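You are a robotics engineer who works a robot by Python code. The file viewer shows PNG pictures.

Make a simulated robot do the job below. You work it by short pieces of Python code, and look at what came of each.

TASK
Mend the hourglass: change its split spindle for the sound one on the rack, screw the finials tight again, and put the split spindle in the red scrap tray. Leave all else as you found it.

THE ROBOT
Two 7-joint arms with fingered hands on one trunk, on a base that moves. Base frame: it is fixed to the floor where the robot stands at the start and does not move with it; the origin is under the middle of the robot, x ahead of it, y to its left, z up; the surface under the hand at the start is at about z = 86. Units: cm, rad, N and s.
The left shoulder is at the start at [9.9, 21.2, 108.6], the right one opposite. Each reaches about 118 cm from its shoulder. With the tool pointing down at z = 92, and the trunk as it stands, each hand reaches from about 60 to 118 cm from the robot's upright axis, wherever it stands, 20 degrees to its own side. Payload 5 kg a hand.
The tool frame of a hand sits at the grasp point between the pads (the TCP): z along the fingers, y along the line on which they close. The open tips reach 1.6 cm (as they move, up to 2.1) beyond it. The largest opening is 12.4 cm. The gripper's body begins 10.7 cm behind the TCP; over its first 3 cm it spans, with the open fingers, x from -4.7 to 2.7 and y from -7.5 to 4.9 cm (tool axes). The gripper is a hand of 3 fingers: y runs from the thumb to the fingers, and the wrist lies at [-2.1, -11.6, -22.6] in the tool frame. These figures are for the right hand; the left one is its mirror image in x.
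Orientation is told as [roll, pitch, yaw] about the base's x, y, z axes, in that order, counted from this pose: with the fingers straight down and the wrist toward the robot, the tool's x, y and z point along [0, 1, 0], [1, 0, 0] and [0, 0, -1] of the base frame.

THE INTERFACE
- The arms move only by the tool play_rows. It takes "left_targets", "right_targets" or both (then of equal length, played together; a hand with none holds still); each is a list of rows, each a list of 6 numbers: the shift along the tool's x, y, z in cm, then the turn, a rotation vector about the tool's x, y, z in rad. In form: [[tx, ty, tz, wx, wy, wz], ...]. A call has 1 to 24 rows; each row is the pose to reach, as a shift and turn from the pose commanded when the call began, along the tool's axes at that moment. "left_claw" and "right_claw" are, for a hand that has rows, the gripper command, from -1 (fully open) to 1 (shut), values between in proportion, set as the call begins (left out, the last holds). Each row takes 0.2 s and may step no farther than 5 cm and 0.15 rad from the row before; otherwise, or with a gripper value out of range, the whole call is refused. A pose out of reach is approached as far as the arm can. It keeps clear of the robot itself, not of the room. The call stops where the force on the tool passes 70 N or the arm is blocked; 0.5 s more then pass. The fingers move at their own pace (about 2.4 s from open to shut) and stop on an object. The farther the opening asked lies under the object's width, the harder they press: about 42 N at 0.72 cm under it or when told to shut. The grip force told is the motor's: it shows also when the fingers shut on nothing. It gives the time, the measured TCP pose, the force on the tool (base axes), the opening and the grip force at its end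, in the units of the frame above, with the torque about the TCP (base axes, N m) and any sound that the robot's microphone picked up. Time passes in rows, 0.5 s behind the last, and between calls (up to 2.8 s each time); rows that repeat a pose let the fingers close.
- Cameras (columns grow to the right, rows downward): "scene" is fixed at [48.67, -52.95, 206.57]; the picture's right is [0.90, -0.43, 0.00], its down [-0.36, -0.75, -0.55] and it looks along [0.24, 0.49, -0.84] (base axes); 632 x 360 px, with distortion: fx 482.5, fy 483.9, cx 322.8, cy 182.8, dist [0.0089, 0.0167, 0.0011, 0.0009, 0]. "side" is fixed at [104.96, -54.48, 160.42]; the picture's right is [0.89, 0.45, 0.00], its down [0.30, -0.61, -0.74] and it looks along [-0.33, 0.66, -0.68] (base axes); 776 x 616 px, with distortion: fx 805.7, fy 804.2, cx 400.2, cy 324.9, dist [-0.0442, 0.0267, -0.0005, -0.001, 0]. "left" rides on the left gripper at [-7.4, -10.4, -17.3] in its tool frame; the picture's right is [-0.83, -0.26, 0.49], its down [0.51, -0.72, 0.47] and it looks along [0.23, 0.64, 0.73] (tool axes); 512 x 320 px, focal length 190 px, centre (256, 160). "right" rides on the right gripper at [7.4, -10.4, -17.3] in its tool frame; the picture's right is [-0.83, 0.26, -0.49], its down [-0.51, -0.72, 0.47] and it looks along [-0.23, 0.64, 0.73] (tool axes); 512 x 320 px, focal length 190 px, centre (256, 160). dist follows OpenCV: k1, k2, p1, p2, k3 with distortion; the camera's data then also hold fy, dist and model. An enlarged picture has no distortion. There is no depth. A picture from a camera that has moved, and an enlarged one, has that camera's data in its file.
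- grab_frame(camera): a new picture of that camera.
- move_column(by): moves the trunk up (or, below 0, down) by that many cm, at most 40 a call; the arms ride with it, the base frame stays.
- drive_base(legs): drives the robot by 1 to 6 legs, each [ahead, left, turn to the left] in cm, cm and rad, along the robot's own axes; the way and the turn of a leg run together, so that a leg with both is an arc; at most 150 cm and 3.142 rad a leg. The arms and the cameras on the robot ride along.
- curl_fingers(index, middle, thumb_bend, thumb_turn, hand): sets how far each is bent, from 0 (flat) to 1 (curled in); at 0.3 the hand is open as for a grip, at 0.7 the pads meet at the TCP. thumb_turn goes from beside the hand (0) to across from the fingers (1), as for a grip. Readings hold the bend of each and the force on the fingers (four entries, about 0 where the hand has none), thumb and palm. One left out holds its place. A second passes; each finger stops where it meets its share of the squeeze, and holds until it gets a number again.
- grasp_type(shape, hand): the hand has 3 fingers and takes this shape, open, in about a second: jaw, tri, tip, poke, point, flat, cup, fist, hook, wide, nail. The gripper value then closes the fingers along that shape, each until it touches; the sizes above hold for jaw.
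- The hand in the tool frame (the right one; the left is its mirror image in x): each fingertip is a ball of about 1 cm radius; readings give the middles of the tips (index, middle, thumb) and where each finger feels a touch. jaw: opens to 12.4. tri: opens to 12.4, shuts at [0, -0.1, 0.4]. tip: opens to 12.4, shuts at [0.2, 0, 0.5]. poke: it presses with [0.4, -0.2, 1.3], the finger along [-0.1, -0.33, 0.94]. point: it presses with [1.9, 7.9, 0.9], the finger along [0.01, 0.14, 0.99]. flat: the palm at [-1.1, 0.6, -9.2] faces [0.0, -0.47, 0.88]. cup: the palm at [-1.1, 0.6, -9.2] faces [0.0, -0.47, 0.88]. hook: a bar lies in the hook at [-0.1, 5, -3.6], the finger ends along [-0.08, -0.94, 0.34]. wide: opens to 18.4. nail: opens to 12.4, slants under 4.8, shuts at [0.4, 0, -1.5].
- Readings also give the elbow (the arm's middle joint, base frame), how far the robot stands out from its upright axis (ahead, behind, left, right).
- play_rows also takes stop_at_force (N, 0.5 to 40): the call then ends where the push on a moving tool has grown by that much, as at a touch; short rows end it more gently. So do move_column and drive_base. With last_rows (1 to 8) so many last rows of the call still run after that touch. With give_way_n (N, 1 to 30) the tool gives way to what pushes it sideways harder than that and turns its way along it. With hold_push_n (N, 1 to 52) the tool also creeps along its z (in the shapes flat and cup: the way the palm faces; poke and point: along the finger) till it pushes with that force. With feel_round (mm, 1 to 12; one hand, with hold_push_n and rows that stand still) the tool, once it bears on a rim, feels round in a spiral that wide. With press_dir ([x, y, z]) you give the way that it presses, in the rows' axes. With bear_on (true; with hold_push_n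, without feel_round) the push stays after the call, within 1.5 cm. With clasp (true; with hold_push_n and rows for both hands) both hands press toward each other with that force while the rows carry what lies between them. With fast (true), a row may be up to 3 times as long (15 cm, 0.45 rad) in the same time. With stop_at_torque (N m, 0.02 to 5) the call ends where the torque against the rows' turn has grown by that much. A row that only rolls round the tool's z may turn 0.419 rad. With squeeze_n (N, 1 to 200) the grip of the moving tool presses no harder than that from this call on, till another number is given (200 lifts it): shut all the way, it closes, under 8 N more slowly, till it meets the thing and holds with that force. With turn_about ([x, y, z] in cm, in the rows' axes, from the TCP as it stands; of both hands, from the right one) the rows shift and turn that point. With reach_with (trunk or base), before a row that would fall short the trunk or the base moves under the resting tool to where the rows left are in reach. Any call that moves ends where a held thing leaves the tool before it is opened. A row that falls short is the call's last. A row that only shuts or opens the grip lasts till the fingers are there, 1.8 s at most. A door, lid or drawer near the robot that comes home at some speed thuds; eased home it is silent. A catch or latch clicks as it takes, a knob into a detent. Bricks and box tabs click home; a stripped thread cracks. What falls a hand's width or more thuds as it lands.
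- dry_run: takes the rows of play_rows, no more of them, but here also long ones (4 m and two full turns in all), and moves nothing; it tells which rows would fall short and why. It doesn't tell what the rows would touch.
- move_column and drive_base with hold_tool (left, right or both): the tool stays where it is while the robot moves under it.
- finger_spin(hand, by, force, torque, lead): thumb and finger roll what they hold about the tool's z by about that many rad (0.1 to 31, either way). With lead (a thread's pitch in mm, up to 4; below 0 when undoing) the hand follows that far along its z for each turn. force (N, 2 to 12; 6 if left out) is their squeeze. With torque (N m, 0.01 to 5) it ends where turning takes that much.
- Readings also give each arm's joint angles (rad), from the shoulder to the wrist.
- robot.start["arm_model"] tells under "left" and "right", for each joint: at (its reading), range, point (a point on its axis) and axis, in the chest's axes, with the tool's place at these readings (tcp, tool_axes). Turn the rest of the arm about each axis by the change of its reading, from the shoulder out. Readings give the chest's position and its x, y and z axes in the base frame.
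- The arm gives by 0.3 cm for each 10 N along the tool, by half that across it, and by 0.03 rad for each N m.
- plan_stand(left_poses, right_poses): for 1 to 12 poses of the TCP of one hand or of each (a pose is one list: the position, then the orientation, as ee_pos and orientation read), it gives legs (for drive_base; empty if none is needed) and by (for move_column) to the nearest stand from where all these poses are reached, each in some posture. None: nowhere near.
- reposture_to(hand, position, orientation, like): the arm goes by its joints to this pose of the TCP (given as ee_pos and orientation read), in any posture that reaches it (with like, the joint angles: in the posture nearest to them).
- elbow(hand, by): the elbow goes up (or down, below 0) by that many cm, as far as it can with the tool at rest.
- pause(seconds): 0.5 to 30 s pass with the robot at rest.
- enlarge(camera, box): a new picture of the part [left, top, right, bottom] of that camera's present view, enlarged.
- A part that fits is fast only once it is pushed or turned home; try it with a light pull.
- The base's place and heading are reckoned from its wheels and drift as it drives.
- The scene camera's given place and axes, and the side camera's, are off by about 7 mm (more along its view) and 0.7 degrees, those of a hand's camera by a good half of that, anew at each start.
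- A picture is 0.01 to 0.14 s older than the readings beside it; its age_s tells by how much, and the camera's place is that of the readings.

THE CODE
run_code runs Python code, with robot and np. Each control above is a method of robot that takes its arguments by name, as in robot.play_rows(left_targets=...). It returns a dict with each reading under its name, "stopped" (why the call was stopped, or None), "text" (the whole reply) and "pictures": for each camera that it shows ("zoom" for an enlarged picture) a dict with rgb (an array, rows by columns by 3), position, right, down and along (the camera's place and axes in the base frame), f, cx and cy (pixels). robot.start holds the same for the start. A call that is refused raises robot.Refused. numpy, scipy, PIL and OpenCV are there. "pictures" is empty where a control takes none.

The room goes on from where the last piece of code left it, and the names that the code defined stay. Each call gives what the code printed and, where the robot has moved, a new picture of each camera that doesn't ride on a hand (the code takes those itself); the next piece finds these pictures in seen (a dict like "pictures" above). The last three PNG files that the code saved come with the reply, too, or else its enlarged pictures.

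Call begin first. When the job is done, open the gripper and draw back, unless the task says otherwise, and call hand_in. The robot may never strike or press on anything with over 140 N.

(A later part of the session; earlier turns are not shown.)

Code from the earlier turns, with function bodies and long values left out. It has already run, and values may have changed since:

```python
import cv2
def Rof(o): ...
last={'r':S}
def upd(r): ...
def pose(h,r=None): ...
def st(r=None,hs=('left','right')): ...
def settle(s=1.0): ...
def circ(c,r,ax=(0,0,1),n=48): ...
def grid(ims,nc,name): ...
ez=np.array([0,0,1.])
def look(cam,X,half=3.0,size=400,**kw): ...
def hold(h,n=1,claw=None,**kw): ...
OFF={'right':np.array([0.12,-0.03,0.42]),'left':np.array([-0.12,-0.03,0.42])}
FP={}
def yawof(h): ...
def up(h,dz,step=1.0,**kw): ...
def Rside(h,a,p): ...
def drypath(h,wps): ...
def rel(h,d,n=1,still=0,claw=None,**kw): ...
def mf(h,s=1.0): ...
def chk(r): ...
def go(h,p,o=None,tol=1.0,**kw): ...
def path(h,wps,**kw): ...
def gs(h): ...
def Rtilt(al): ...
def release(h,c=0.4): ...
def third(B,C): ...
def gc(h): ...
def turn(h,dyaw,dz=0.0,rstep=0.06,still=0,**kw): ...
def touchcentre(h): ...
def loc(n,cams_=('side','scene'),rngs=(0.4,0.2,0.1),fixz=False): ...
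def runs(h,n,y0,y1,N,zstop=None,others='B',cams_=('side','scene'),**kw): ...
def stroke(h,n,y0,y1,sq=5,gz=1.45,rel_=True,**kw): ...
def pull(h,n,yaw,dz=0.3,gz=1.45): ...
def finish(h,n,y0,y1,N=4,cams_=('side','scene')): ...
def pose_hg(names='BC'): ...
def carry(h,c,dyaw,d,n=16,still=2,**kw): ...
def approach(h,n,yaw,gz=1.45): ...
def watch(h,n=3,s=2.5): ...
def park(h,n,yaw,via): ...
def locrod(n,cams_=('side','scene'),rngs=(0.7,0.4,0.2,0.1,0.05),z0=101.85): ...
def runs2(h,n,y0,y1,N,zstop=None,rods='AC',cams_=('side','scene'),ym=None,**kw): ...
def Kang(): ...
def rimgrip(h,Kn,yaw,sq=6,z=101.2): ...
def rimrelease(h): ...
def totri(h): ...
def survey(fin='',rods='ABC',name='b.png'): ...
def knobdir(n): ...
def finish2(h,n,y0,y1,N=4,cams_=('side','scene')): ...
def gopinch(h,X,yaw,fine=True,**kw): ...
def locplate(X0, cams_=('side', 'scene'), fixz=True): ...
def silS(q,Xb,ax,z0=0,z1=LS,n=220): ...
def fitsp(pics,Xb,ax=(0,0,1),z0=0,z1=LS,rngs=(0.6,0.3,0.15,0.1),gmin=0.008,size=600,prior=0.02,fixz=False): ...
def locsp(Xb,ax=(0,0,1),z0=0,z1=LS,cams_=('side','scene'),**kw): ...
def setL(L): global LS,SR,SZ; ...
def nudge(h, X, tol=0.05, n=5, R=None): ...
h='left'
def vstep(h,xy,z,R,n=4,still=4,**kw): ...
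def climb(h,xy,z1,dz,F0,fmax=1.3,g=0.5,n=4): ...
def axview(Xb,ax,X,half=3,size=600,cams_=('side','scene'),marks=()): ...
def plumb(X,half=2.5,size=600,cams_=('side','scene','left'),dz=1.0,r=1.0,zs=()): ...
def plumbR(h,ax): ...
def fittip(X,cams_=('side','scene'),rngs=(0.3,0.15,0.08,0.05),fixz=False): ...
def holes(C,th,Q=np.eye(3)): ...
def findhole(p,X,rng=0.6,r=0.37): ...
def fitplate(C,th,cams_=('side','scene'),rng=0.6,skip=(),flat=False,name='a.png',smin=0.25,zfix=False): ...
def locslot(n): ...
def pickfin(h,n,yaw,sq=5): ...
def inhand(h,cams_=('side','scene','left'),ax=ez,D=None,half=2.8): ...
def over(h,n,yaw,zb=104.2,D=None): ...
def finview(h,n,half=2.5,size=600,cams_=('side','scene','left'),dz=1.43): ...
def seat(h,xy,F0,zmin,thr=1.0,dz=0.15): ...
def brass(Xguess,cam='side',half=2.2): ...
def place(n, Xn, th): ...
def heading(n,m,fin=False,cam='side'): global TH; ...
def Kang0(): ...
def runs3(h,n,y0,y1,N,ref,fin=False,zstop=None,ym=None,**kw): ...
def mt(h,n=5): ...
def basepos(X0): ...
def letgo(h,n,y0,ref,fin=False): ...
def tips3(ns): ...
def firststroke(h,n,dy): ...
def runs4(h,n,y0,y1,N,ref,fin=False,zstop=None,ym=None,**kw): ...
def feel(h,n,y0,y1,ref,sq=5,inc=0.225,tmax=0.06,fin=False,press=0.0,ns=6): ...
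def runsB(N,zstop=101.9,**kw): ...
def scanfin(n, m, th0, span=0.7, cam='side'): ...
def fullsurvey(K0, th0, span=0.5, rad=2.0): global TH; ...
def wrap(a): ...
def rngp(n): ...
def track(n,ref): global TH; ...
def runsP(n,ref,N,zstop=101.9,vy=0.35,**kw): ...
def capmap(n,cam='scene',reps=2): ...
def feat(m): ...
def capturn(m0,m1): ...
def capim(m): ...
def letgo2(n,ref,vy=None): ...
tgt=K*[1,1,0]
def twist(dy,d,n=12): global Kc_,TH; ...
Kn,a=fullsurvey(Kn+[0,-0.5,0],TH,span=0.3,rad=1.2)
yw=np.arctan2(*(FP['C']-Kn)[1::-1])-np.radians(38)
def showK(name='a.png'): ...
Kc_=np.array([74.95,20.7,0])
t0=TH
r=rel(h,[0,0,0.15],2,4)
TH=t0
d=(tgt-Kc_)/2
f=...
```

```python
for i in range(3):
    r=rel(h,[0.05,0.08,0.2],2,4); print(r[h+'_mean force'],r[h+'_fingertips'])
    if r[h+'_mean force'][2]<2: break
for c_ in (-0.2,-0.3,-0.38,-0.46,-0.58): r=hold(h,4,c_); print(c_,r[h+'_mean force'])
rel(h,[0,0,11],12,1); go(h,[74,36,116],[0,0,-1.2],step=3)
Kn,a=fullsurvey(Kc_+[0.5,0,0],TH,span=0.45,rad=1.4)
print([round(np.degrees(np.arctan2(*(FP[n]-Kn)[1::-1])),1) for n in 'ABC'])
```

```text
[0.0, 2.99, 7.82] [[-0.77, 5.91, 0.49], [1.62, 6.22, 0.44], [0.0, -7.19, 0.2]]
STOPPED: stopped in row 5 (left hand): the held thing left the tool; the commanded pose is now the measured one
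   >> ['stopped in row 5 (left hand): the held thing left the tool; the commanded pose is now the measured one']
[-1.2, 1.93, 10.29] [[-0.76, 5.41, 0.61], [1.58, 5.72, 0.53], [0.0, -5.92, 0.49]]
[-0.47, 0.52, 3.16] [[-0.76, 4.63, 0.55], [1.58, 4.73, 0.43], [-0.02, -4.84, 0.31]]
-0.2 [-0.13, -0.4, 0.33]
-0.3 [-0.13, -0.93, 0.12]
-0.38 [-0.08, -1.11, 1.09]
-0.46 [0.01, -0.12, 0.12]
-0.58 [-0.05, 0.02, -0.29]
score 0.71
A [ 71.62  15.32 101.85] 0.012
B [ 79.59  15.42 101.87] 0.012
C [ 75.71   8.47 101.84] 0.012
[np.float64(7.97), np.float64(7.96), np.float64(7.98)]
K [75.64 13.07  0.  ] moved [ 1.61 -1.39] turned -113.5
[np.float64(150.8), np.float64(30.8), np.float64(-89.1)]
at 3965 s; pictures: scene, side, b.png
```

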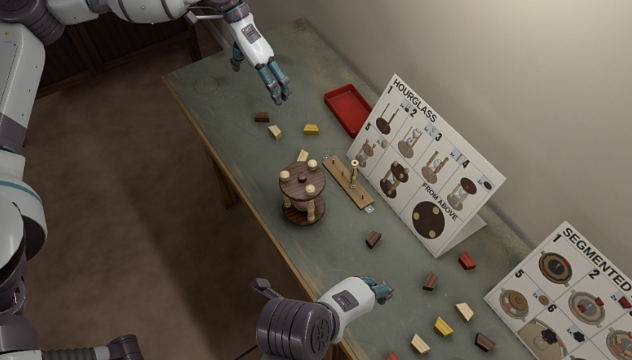

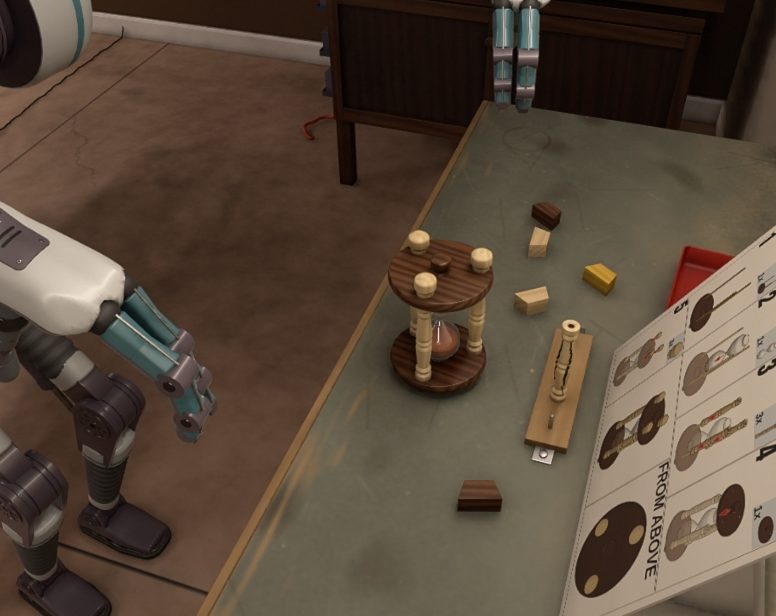

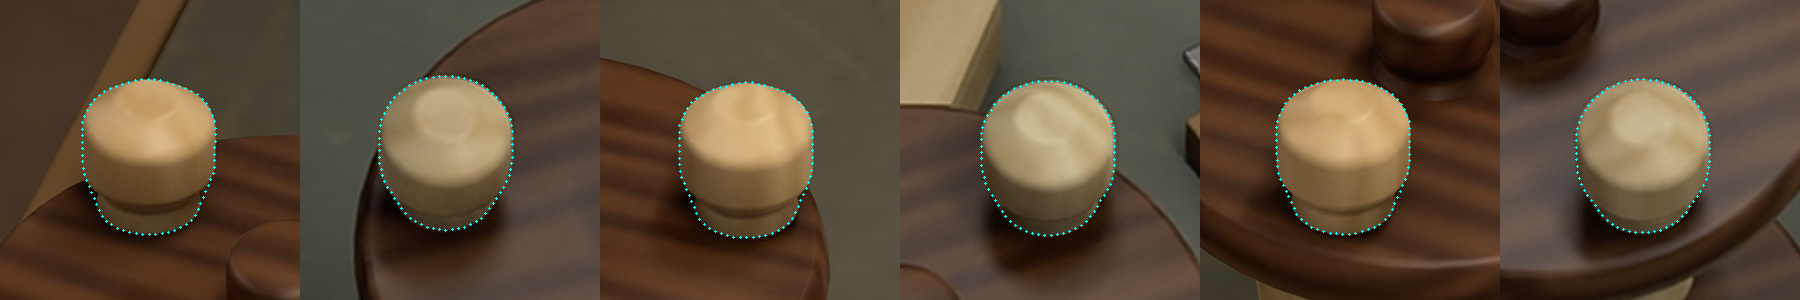

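```python
upd(robot.grasp_type(shape='tri',hand=h)); hold(h,8,0.2); gs(h)
OFF[h]=np.array([0.625,0.0,0.45])
def cagepose(Kx,angX,back=0.0,z=103.35):
    # grip-centre place (middle of the chord) and yaw for pushing finial X and the one 120 degrees behind it
    yaw=angX-np.radians(13.2); R=Rof([0,0,yaw]); mid=Kx*[1,1,0]+R@np.array([0.625-2.3,1.58,0])
    return mid+z*ez+np.array([-0.08,0.06,0]),yaw-back
def ang(n): Kx=sum(FP.values())/3; return np.arctan2(*(FP[n]-Kx)[1::-1])
Pm,yw=cagepose(Kn,ang('C'),back=0.19); print(Pm,yw)
R=Rof([0,0,yw]); tp=[Pm+R@(np.array(t)-OFF[h]) for t in last['r']['left_fingertips']]
print([[round(np.linalg.norm((t-X)[:2]),2) for X in (FP['A'],FP['B'],FP['C'],Kn)] for t in tp])
chk(gopinch(h,Pm+10*ez,yw,step=3,fine=False)); chk(gopinch(h,Pm+3.2*ez,yw,step=1.5)); chk(gopinch(h,Pm,yw,step=0.5,stop_at_force=2.0)); print(gc(h),mf(h))
grid([look(c,Kn+103*ez,7.5,600) for c in ('side','scene','left')],3,'a.png')
```

```text
grip 5.01 [[-1.24, 3.56, 0.5], [1.17, 3.5, 0.56], [0.07, -3.64, 0.39]] [0.0, 0.0, 0.0, 0.1, 0.0, 0.1]
[ 73.59  11.94 103.35] -1.9749963028229613
[[np.float64(6.02), np.float64(10.92), np.float64(5.32), np.float64(6.34)], [np.float64(6.89), np.float64(9.75), np.float64(3.0), np.float64(5.42)], [np.float64(2.89), np.float64(5.08), np.float64(7.14), np.float64(2.69)]]
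[ 73.65  11.97 103.43] [-0.05 -0.01 -0.13]
at 3982 s; pictures: scene, side, a.png
```

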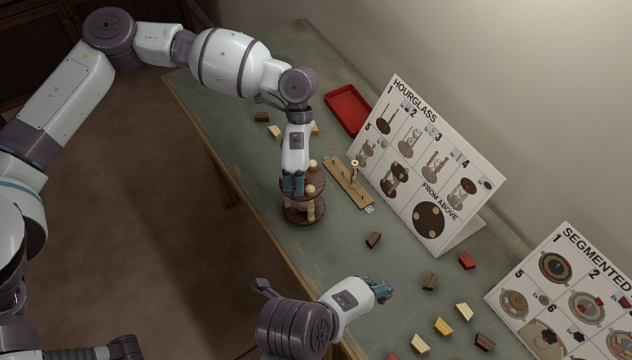

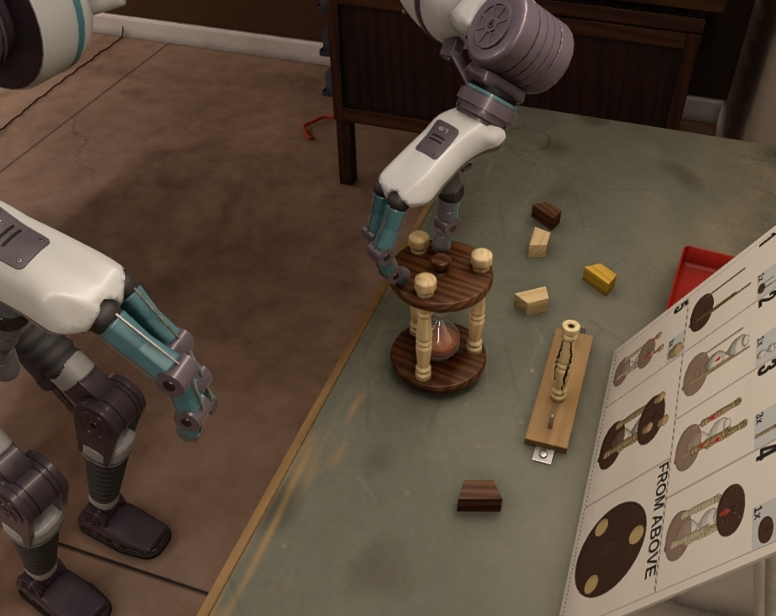

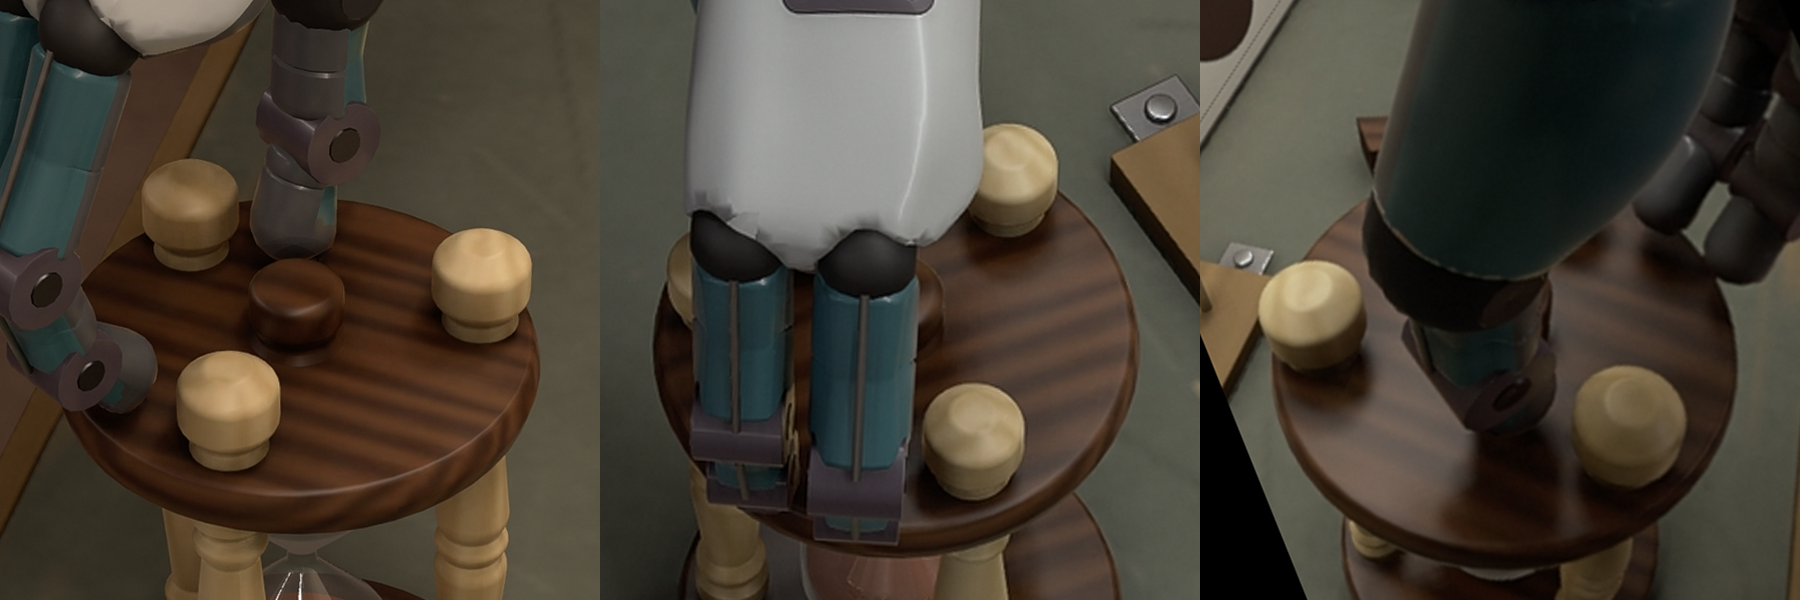

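```python
F0=mf(h); r=turn(h,0.21,rstep=0.04,still=3); print(np.array(r[h+'_mean force'])-F0,r[h+'_ft_torque'],r[h+'_finger forces'])
Kc_=Kn.copy(); dstep=(tgt-Kn)/4.5
def cageturn(dy,d):
    global Kc_,TH
    p,R=pose(h); c=p+R@np.array([2.3,-1.58,0]); r=carry(h,c,dy,d,n=12,still=4)
    print('yaw %.2f'%yawof(h),np.array(r[h+'_mean force'])-F0,r[h+'_ft_torque'],r[h+'_finger forces'],r['stopped']); Kc_=Kc_+d; TH+=dy
cageturn(0.45,dstep); showK()
```

```text
[ 1.01 -0.13 -0.03] [-0.03, 0.02, -0.04] [0.1, 0.2, 0.1, 0.0, 1.2, 0.0]
yaw -1.31 [ 0.48 -0.01 -0.25] [0.04, -0.03, -0.05] [0.0, 0.1, 0.1, 0.1, 0.6, 0.1] None
at 3989 s; pictures: scene, side, a.png
```

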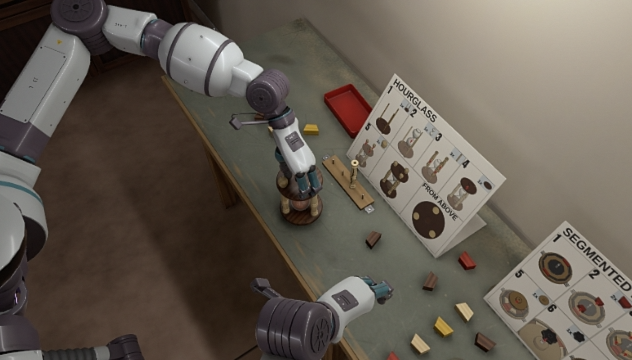

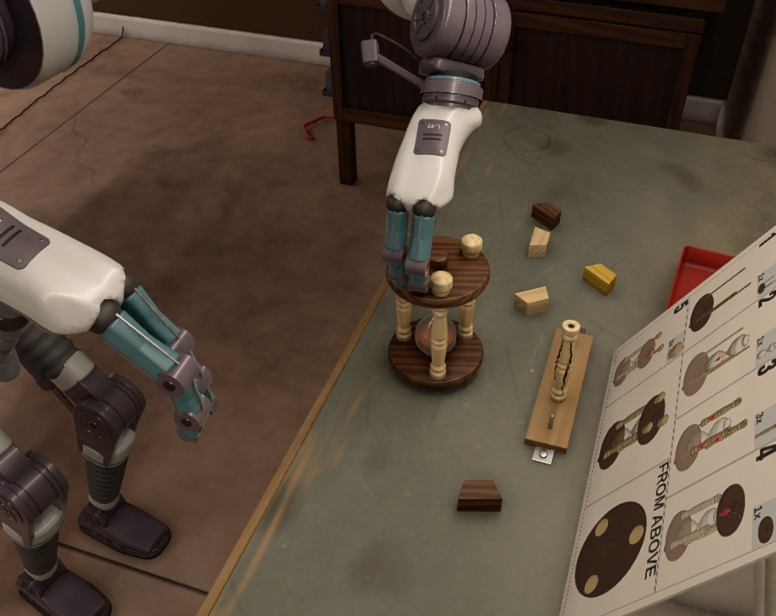

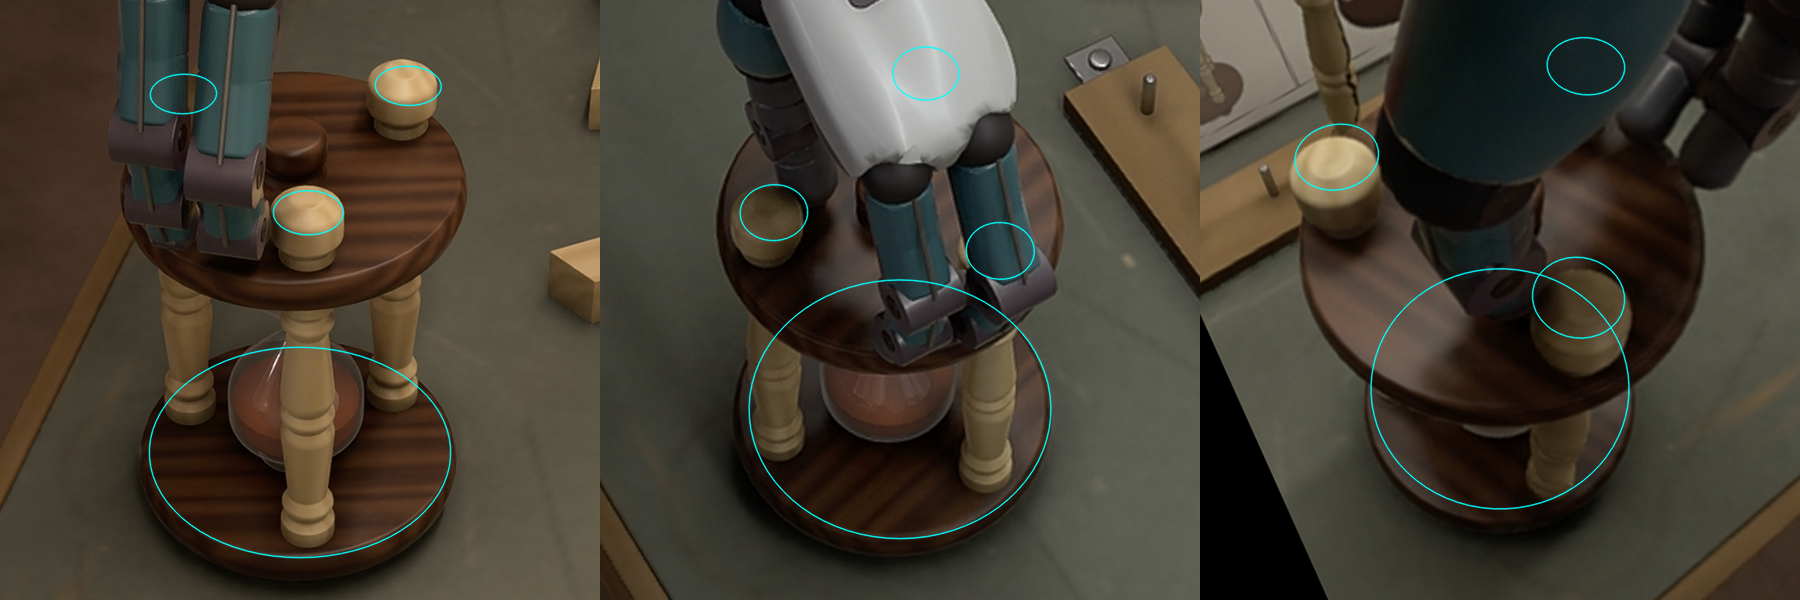

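```python
cageturn(0.5,dstep); showK('b.png'); cageturn(0.5,dstep); showK()
```

```text
yaw -0.82 [0.27 0.14 0.23] [-0.02, -0.01, -0.06] [0.1, 0.7, 0.0, 0.0, 0.5, 0.0] None
yaw -0.32 [ 0.48  0.14 -0.47] [-0.02, 0.02, -0.05] [0.0, 0.7, 0.1, 0.0, 0.6, 0.0] None
at 3996 s; pictures: scene, side, b.png, a.png
```

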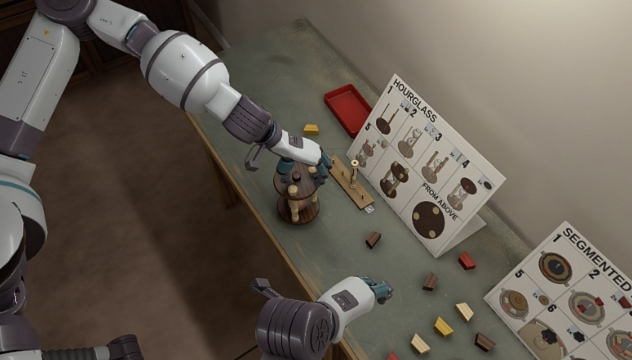

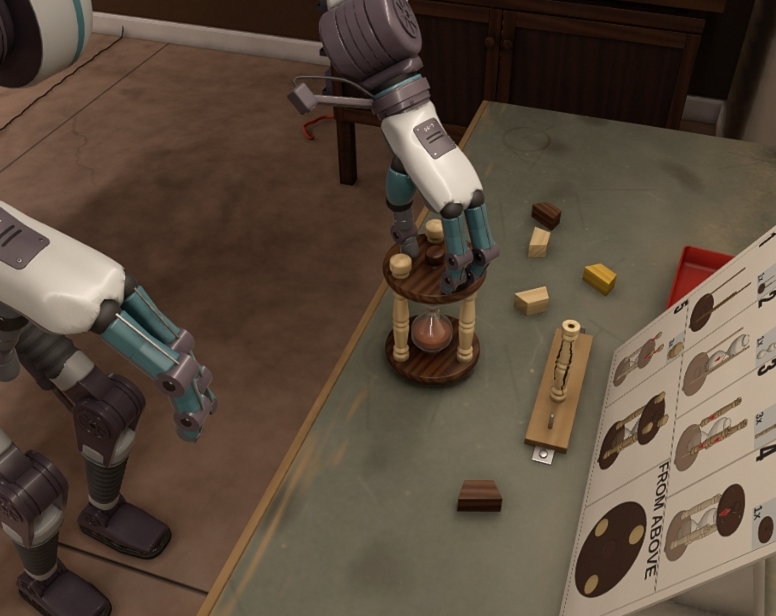

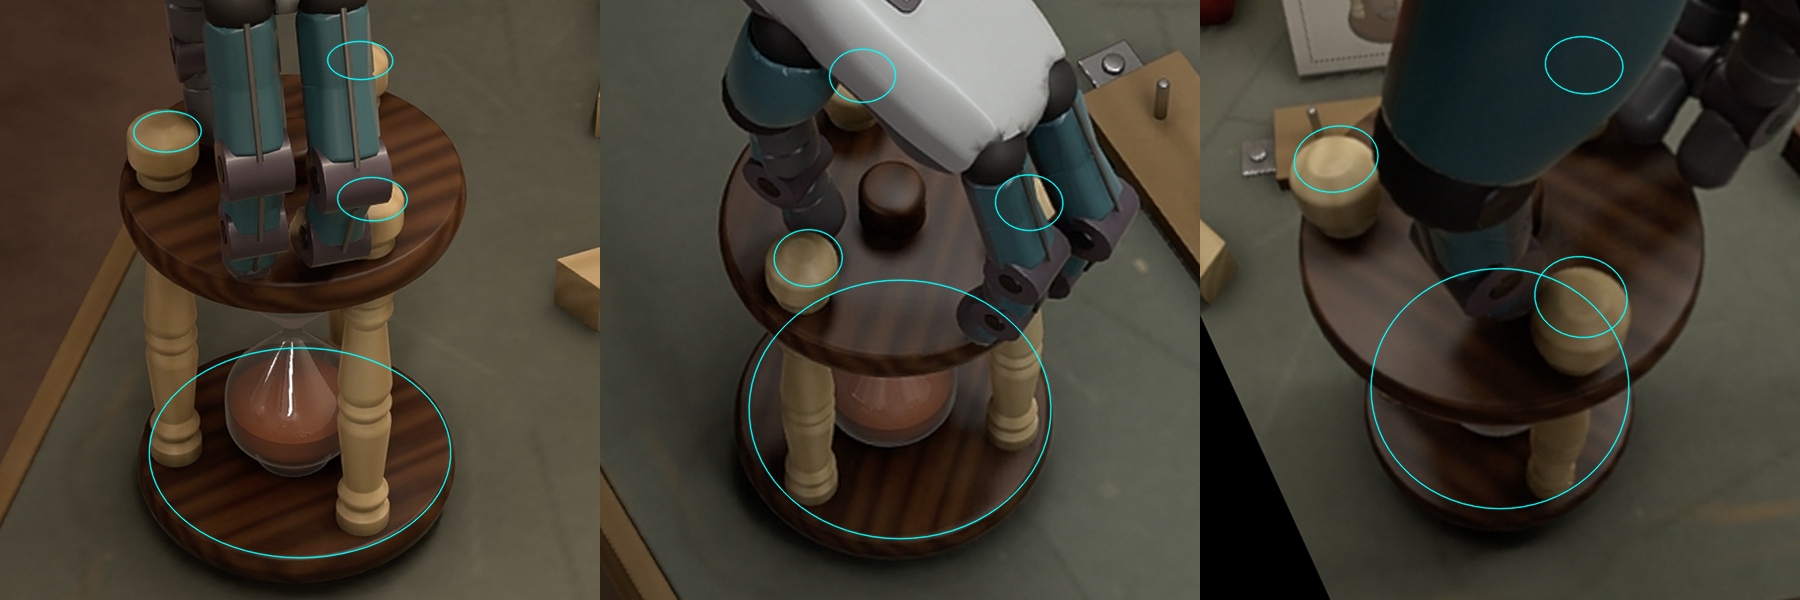

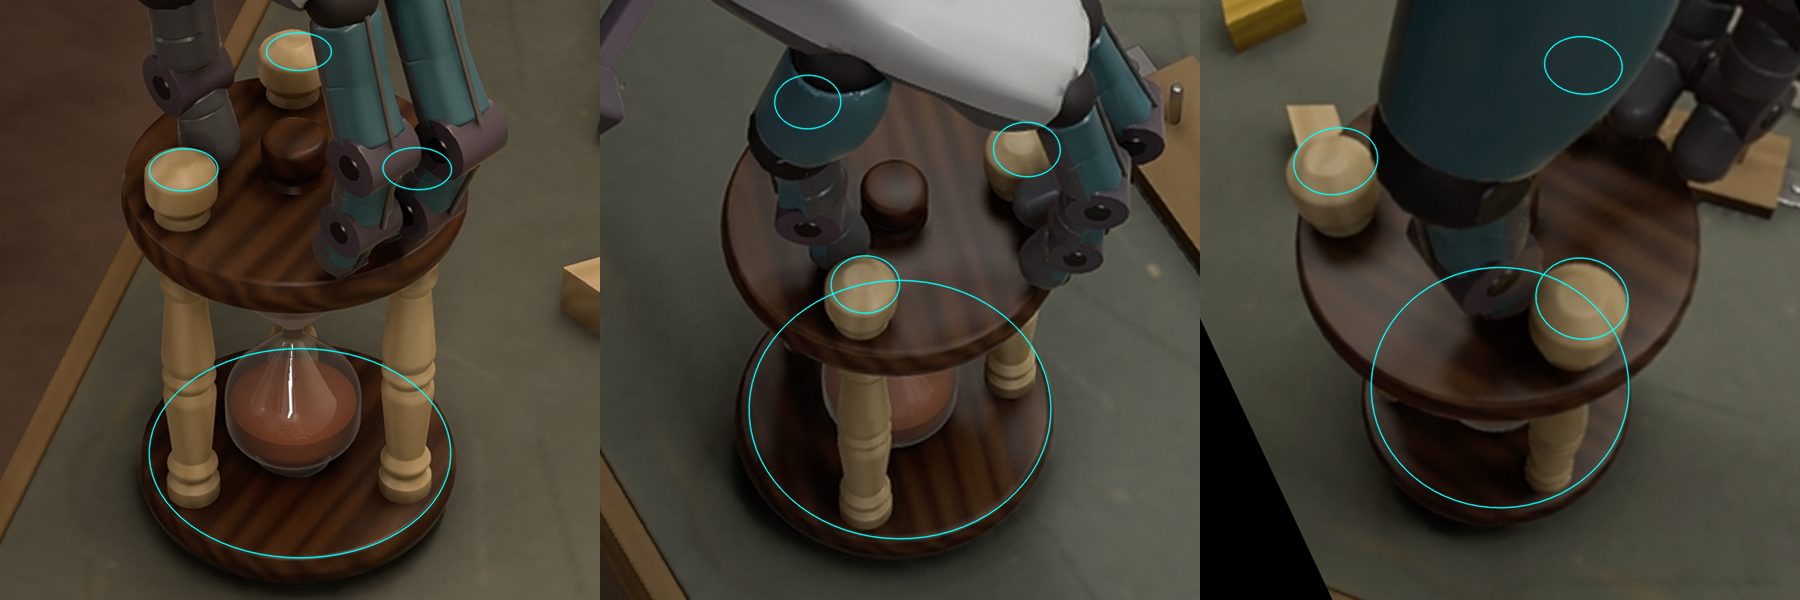

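```python
cageturn(0.61,dstep*1.2)
turn(h,-0.19,rstep=0.04,still=2); up(h,3.5,step=0.7); up(h,8,step=2); go(h,[74,36,116],[0,0,-0.3],step=3)
Kn,a=fullsurvey(Kc_,TH,span=0.2,rad=1.0)
print([round(np.degrees(ang(n)),1) for n in 'ABC']); st()
print(last['r']['right_joint angles'],last['r']['right_elbow'])
```

```text
yaw 0.29 [-0.11  0.89 -0.39] [0.02, 0.01, -0.07] [0.0, 0.6, 0.0, 0.0, 1.2, 0.0] None
score 0.71
A [ 73.93   9.77 101.83] 0.012
B [ 70.02  16.72 101.83] 0.011
C [ 77.98  16.62 101.86] 0.012
[np.float64(7.98), np.float64(7.97), np.float64(7.96)]
K [73.98 14.37  0.  ] moved [-0.05 -0.09] turned 5.0
[np.float64(-90.6), np.float64(149.3), np.float64(29.3)]
left p [73.82, 36.1, 115.89] o [-0.001, 0.0, -0.301] F [-0.4, 0.3, 0.0] T [-0.02, -0.03, 0.02] w 4.99 gf 0.1 ff [0.1, 0.1, 0.0, 0.0, 0.0, 0.0]
right p [65.74, -27.94, 116.22] o [-0.001, -0.012, 0.194] F [0.7, 0.9, 0.5] T [-0.01, -0.01, 0.01] w 14.38 gf 0.1 ff [0.0, 0.0, 0.0, 0.1, 0.0, 0.0]
[2.023, 1.178, -1.072, 2.121, -1.798, 1.471, -2.423] [29.15, -64.2, 121.12]
at 4006 s; pictures: scene, side, b.png
```

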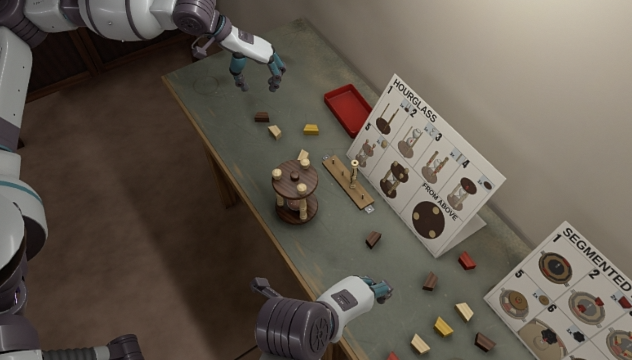

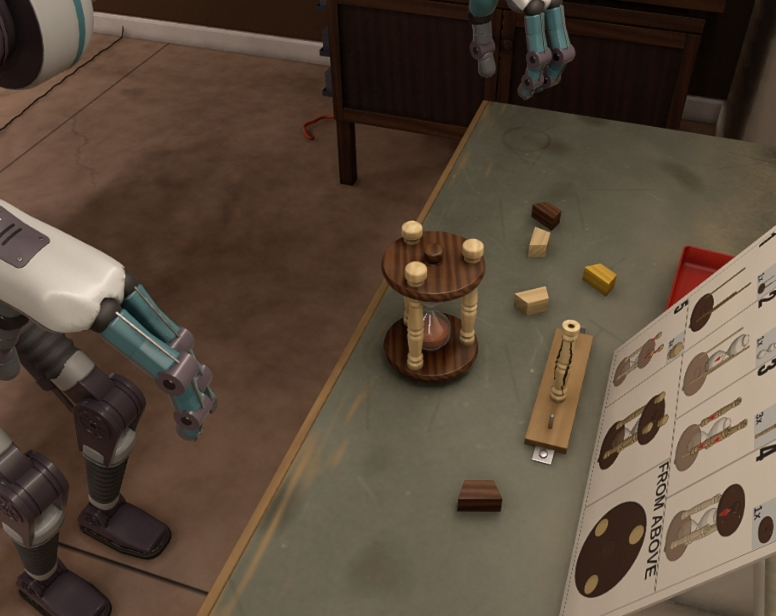

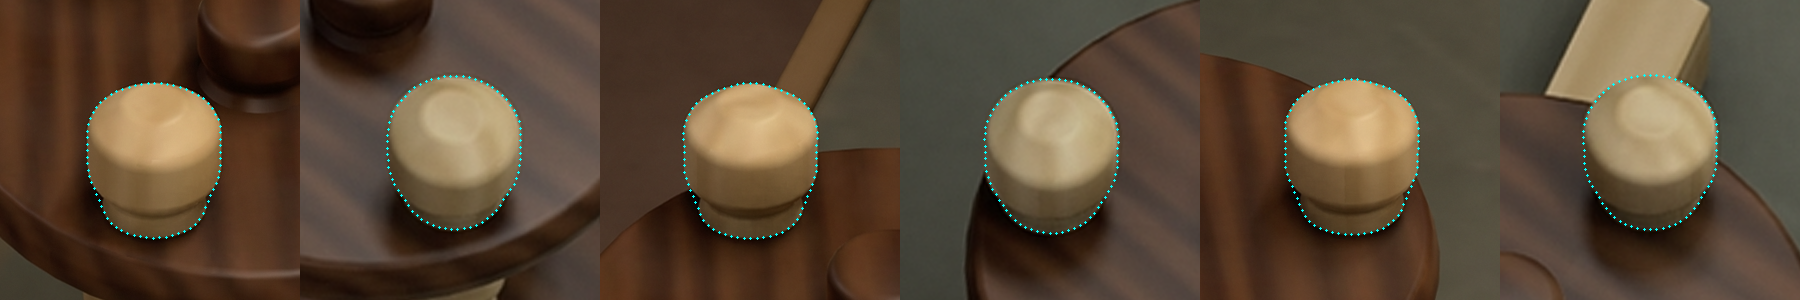

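```python
r=upd(robot.grasp_type(shape='poke',hand='right')); print(r['right_fingertips'],r['right_gripper_width'])
def Rpalm(a,p):
    z=np.array([np.cos(a)*np.cos(p),np.sin(a)*np.cos(p),-np.sin(p)]); y=ez-z*(ez@z); y/=np.linalg.norm(y)
    return np.stack([np.cross(y,z),y,z],1)
PK=np.array([0.4,-0.2,1.3])
PB=Kn+4.7*np.array([np.cos(np.radians(-150)),np.sin(np.radians(-150)),0])+88.45*ez
for nm,fn in (('palm',Rpalm),('side',lambda a,p:Rside('right',a,p))):
  for a in (30,45,60):
    for p in (35,45):
        R=fn(np.radians(a),np.radians(p)); T=PB-R@PK; back=-np.array([np.cos(np.radians(a)),np.sin(np.radians(a)),0])
        print(nm,a,p,'wrist',T+R@[-2.1,-11.6,-22.6],drypath('right',[([66,-15,112],R),(T+9*back+6*ez,R),(T+2*ez,R),(T,R)])[:230])
p=pose('right')[0]
grid([look(c,p+5*ez,12,600) for c in ('side','scene')]+[cv2.resize(np.asarray(robot.grab_frame(camera='right')['pictures']['right']['rgb']).astype(np.uint8),(600,600))],3,'a.png')
```

```text
[[0.43, 0.69, 0.64], [-1.29, -0.41, -5.02], [1.34, 0.02, -4.67]] 0.0
palm 30 35 wrist [48.54 -3.2  92.82] right hand would fall short: row 2, 3, 4 (row 2: joint 5, 7 at its end (1 is at the shoulder); short by 9.4 cm and 0.017 rad; another posture of the arm reaches the last pose; with reach_with the robot looks for a place from which
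palm 30 45 wrist [49.54 -2.63 97.29] right hand would fall short: row 2, 3, 4 (row 2: joint 5, 7 at its end (1 is at the shoulder); short by 8.2 cm and 0.0 rad; another posture of the arm reaches the last pose; with reach_with the robot looks for a place from which t
palm 45 35 wrist [53.21 -8.21 92.82] every row is in reach
palm 45 45 wrist [54.02 -7.4  97.29] every row is in reach
palm 60 35 wrist [ 59.01 -11.85  92.82] right hand would fall short: row 1, 2 (row 1: joint 7 at its end (1 is at the shoulder); short by 4.1 cm and 0.384 rad; another posture of the arm reaches the last pose; with reach_with the robot looks for a place from which the r
palm 60 45 wrist [ 59.59 -10.85  97.29] right hand would fall short: row 1, 2 (row 1: joint 7 at its end (1 is at the shoulder); short by 3.5 cm and 0.314 rad; another posture of the arm reaches the last pose; with reach_with the robot looks for a place from which the r
side 30 35 wrist [ 46.01  11.39 100.11] every row is in reach
side 30 45 wrist [ 48.04  12.56 103.58] every row is in reach
side 45 35 wrist [ 46.99   5.22 100.11] every row is in reach
side 45 45 wrist [ 48.65   6.88 103.58] every row is in reach
side 60 35 wrist [ 49.53  -0.48 100.11] right hand would fall short: row 2, 3, 4 (row 2: joint 5 at its end (1 is at the shoulder); short by 8.0 cm and 0.0 rad; another posture of the arm reaches the last pose; with reach_with the robot looks for a place from which the 
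side 60 45 wrist [ 50.7    1.55 103.58] every row is in reach
at 4007 s; pictures: scene, side, a.png
```

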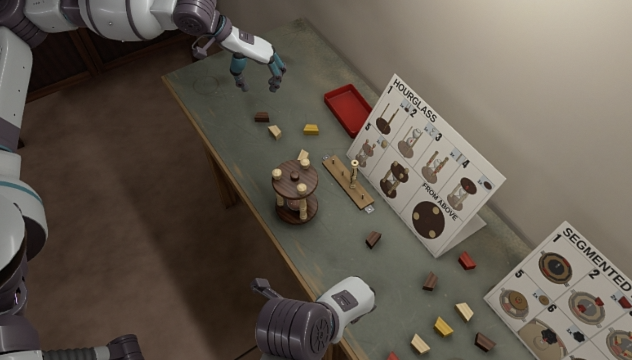

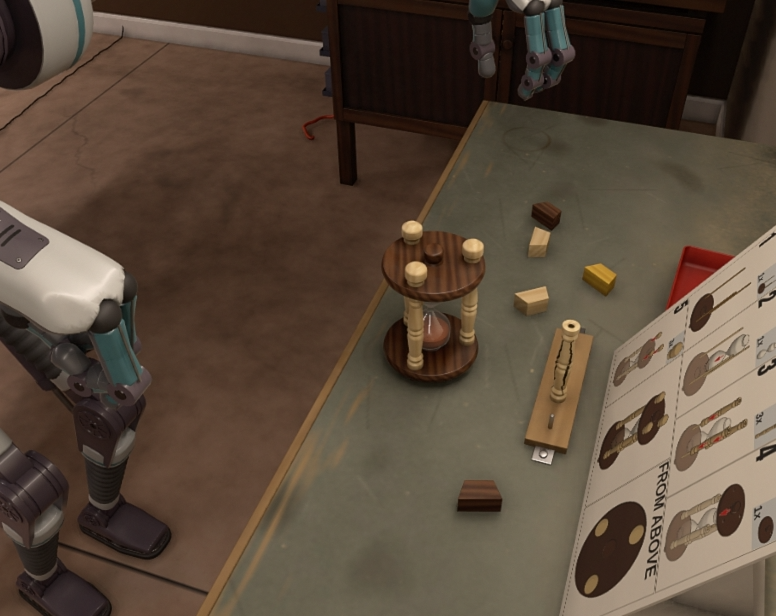

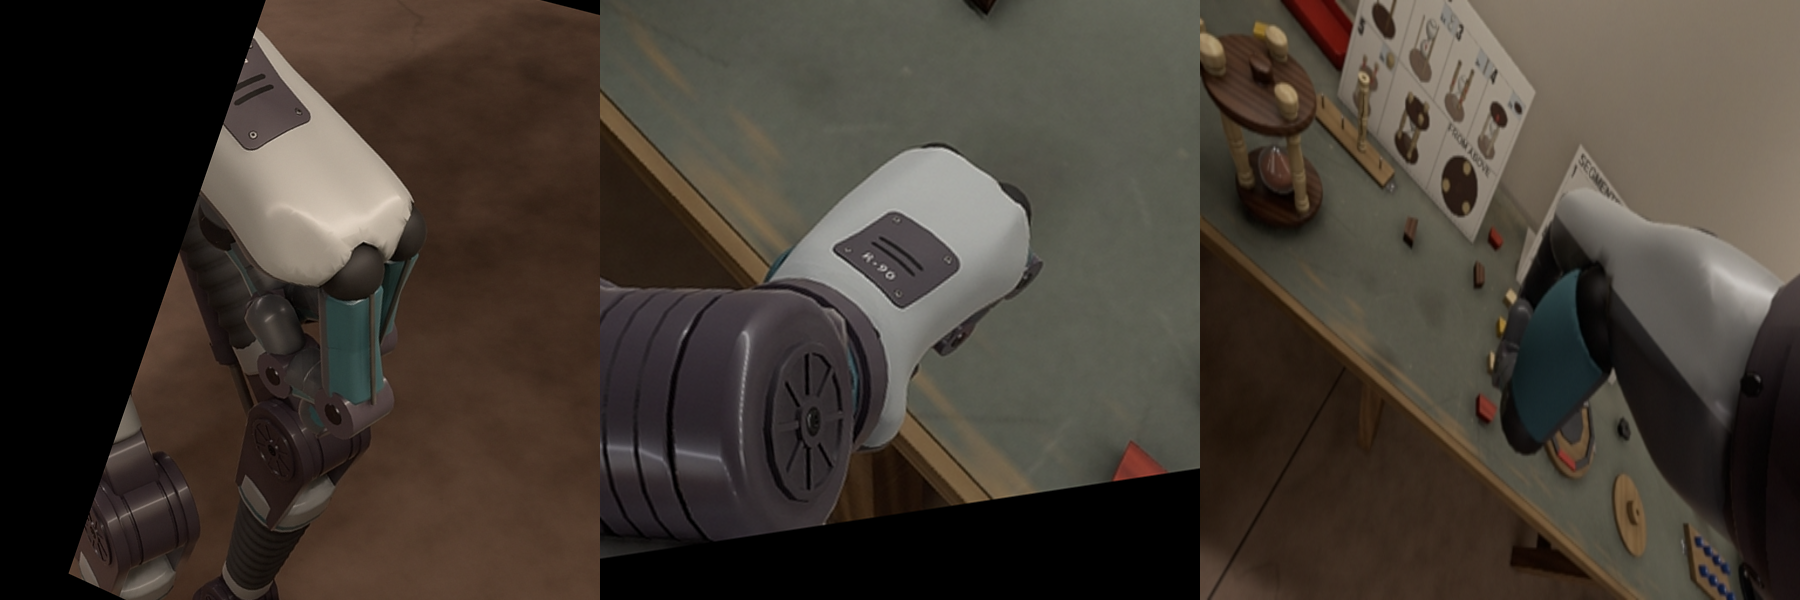

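```python
from PIL import Image
a=robot.grab_frame(camera='scene')['pictures']['scene']['rgb']; b=robot.grab_frame(camera='side')['pictures']['side']['rgb']
Image.fromarray(a).resize((1264,720)).save('s1.png'); Image.fromarray(b).save('s2.png')
```

```text
at 4007 s; pictures: s1.png, s2.png
```

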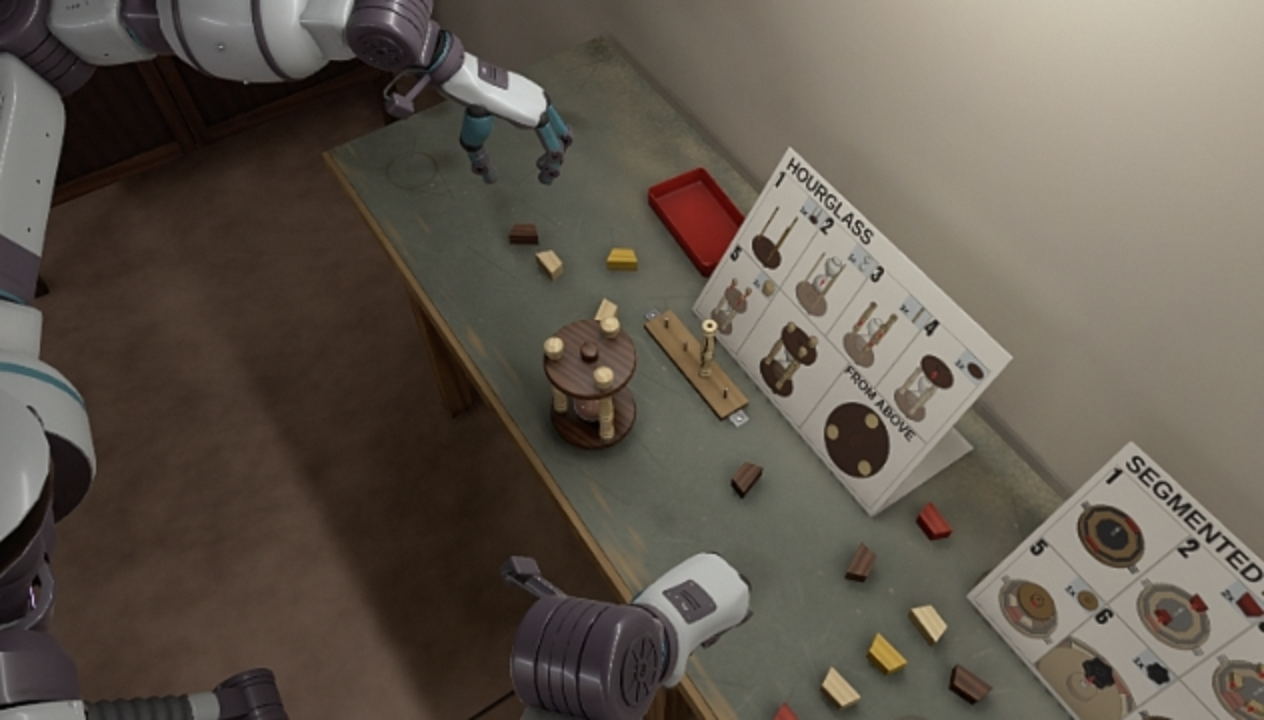

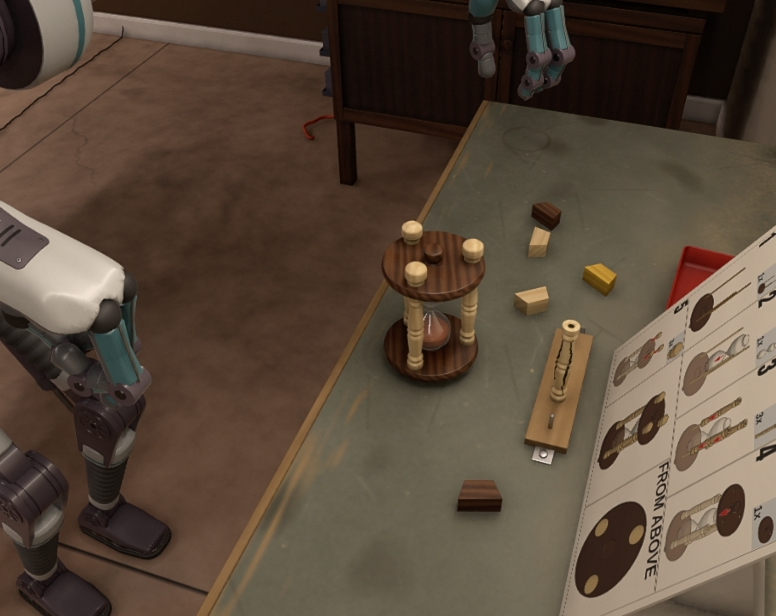

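```python
r=settle(0.5)
print(r['text'])
X=np.array(r['right_ee_pos'])
ims=[look('side',X+[-3,0,5],13,600),look('scene',X+[-3,0,5],16,600)]
grid(ims,2,'a.png')
```

```text
clock: 4007.8
left_ee_pos: [74.0, 35.95, 115.85]
left_orientation: [-0.003, -0.002, -0.301]
left_wrist_force: [-0.1, 0.2, 0.9]
left_mean force: [-0.22, -0.2, 0.36]
left_ft_torque: [-0.02, 0.0, 0.01]
left_gripper_width: 4.99
left_finger_force: 0.1
left_shape: tri
left_bend: [0.54, 0.54, 0.54, 1.0]
left_finger forces: [0.0, 0.0, 0.0, 0.0, 0.0, 0.0]
left_fingertips: [[-1.24, 3.56, 0.5], [1.28, 3.52, 0.44], [0.0, -3.54, 0.37]]
left_joint angles: [-0.386, 1.972, 1.112, 1.829, 1.641, -1.056, 0.36]
left_elbow: [25.91, 63.87, 133.09]
right_ee_pos: [65.71, -28.1, 116.14]
right_orientation: [-0.001, -0.01, 0.194]
right_wrist_force: [-0.6, -0.3, -0.6]
right_mean force: [0.11, -0.4, 0.02]
right_ft_torque: [0.01, 0.01, 0.02]
right_gripper_width: 0.0
right_finger_force: 0.1
right_shape: poke
right_bend: [0.7, 0.93, 1.0, 1.0]
right_finger forces: [0.1, 0.1, 0.1, 0.1, 0.0, 0.1]
right_fingertips: [[0.3, 0.31, 0.47], [-1.27, -0.45, -5.54], [0.9, -0.42, -5.02]]
right_joint angles: [2.023, 1.178, -1.072, 2.121, -1.798, 1.471, -2.424]
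right_elbow: [29.15, -64.2, 121.12]
trunk travel left (down, up): [-40.4, 15.9]
robot x, y, heading: [0.25, -0.13, -0.001]
stands out: [82.4, 27.0, 72.8, 73.1]
chest position: [6.12, -0.03, 121.78]
chest axes: [[0.8707, 0.0, -0.4919], [0.0, 1.0, 0.0], [0.4919, 0.0, 0.8707]]
at 4008 s; pictures: scene, side, a.png
```

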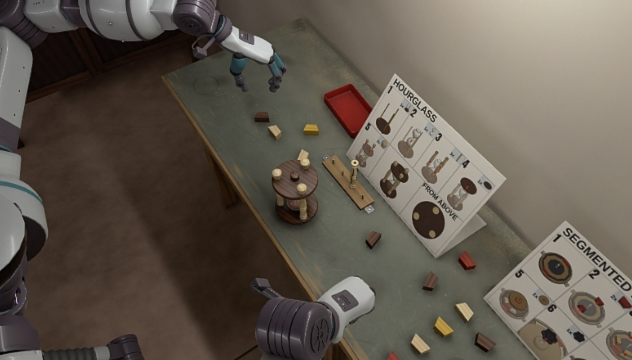

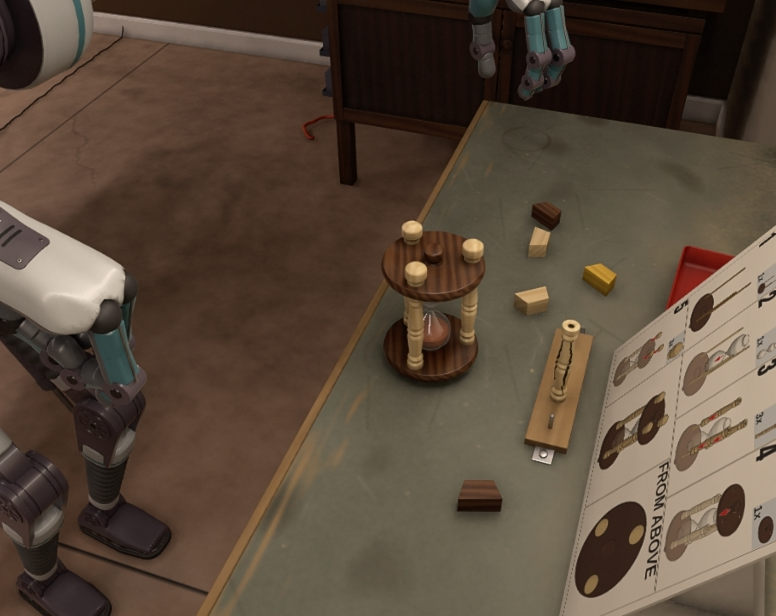

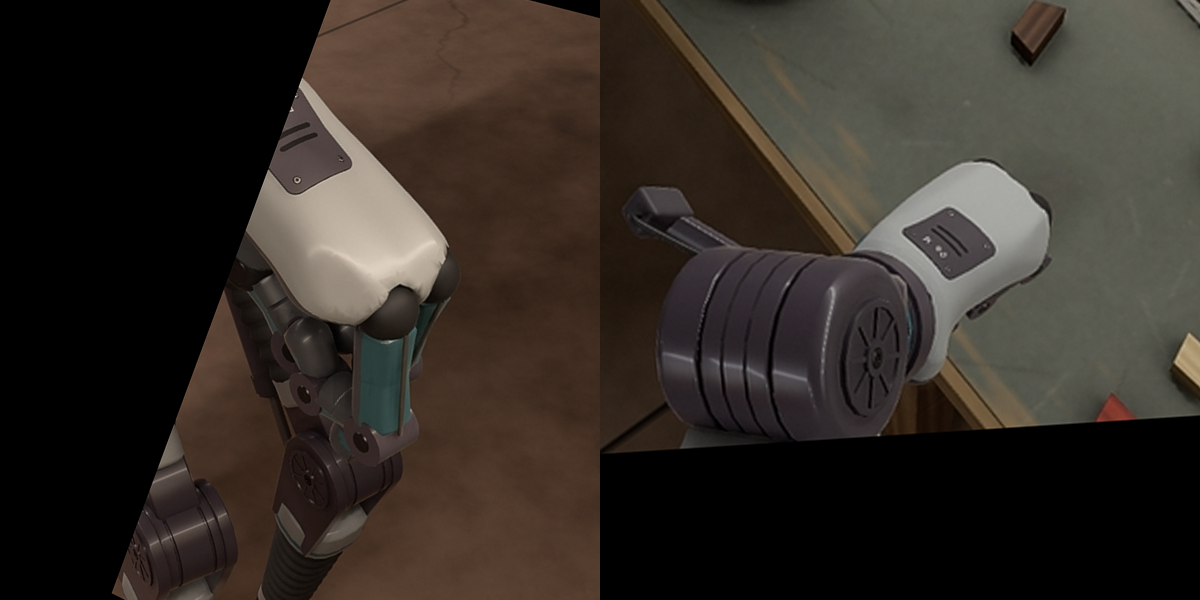

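```python
Rr=Rpalm(np.radians(42),np.radians(38))
PB=np.r_[Kn[:2]+4.85*np.array([np.cos(np.radians(-150.5)),np.sin(np.radians(-150.5))]),88.45]
tipc=np.array([0.35,0.45,0.5])
T=PB+1.0*ez-Rr@tipc
back=-np.array([np.cos(np.radians(36)),np.sin(np.radians(36)),0])
print(PB,T)
wps=[((66,-15,112),Rr),(T+9*back+6*ez,Rr),(T+4*back+2.5*ez,Rr),(T+2*ez,Rr),(T,Rr)]
print(drypath('right',wps))
path('right',wps[:2])
ims=[look('side',PB+[-3,-3,6],14,600),look('scene',PB+[-3,-3,6],14,600)]
grid(ims,2,'a.png')
```

```text
[69.76 11.98 88.45] [69.49 11.27 89.4 ]
every row is in reach
right [66.01, -14.99, 112.04] [0.004, -0.908, 0.73] elbow [20.38, -67.09, 113.43] [1.414, 1.328, -0.939, 2.33, -2.826, 0.237, -2.019]
right [62.2, 6.07, 95.07] [0.001, -0.909, 0.733] elbow [19.9, -42.56, 79.56] [0.73, 0.499, -0.592, 2.311, -2.862, 0.592, -2.84]
at 4012 s; pictures: scene, side, a.png
```

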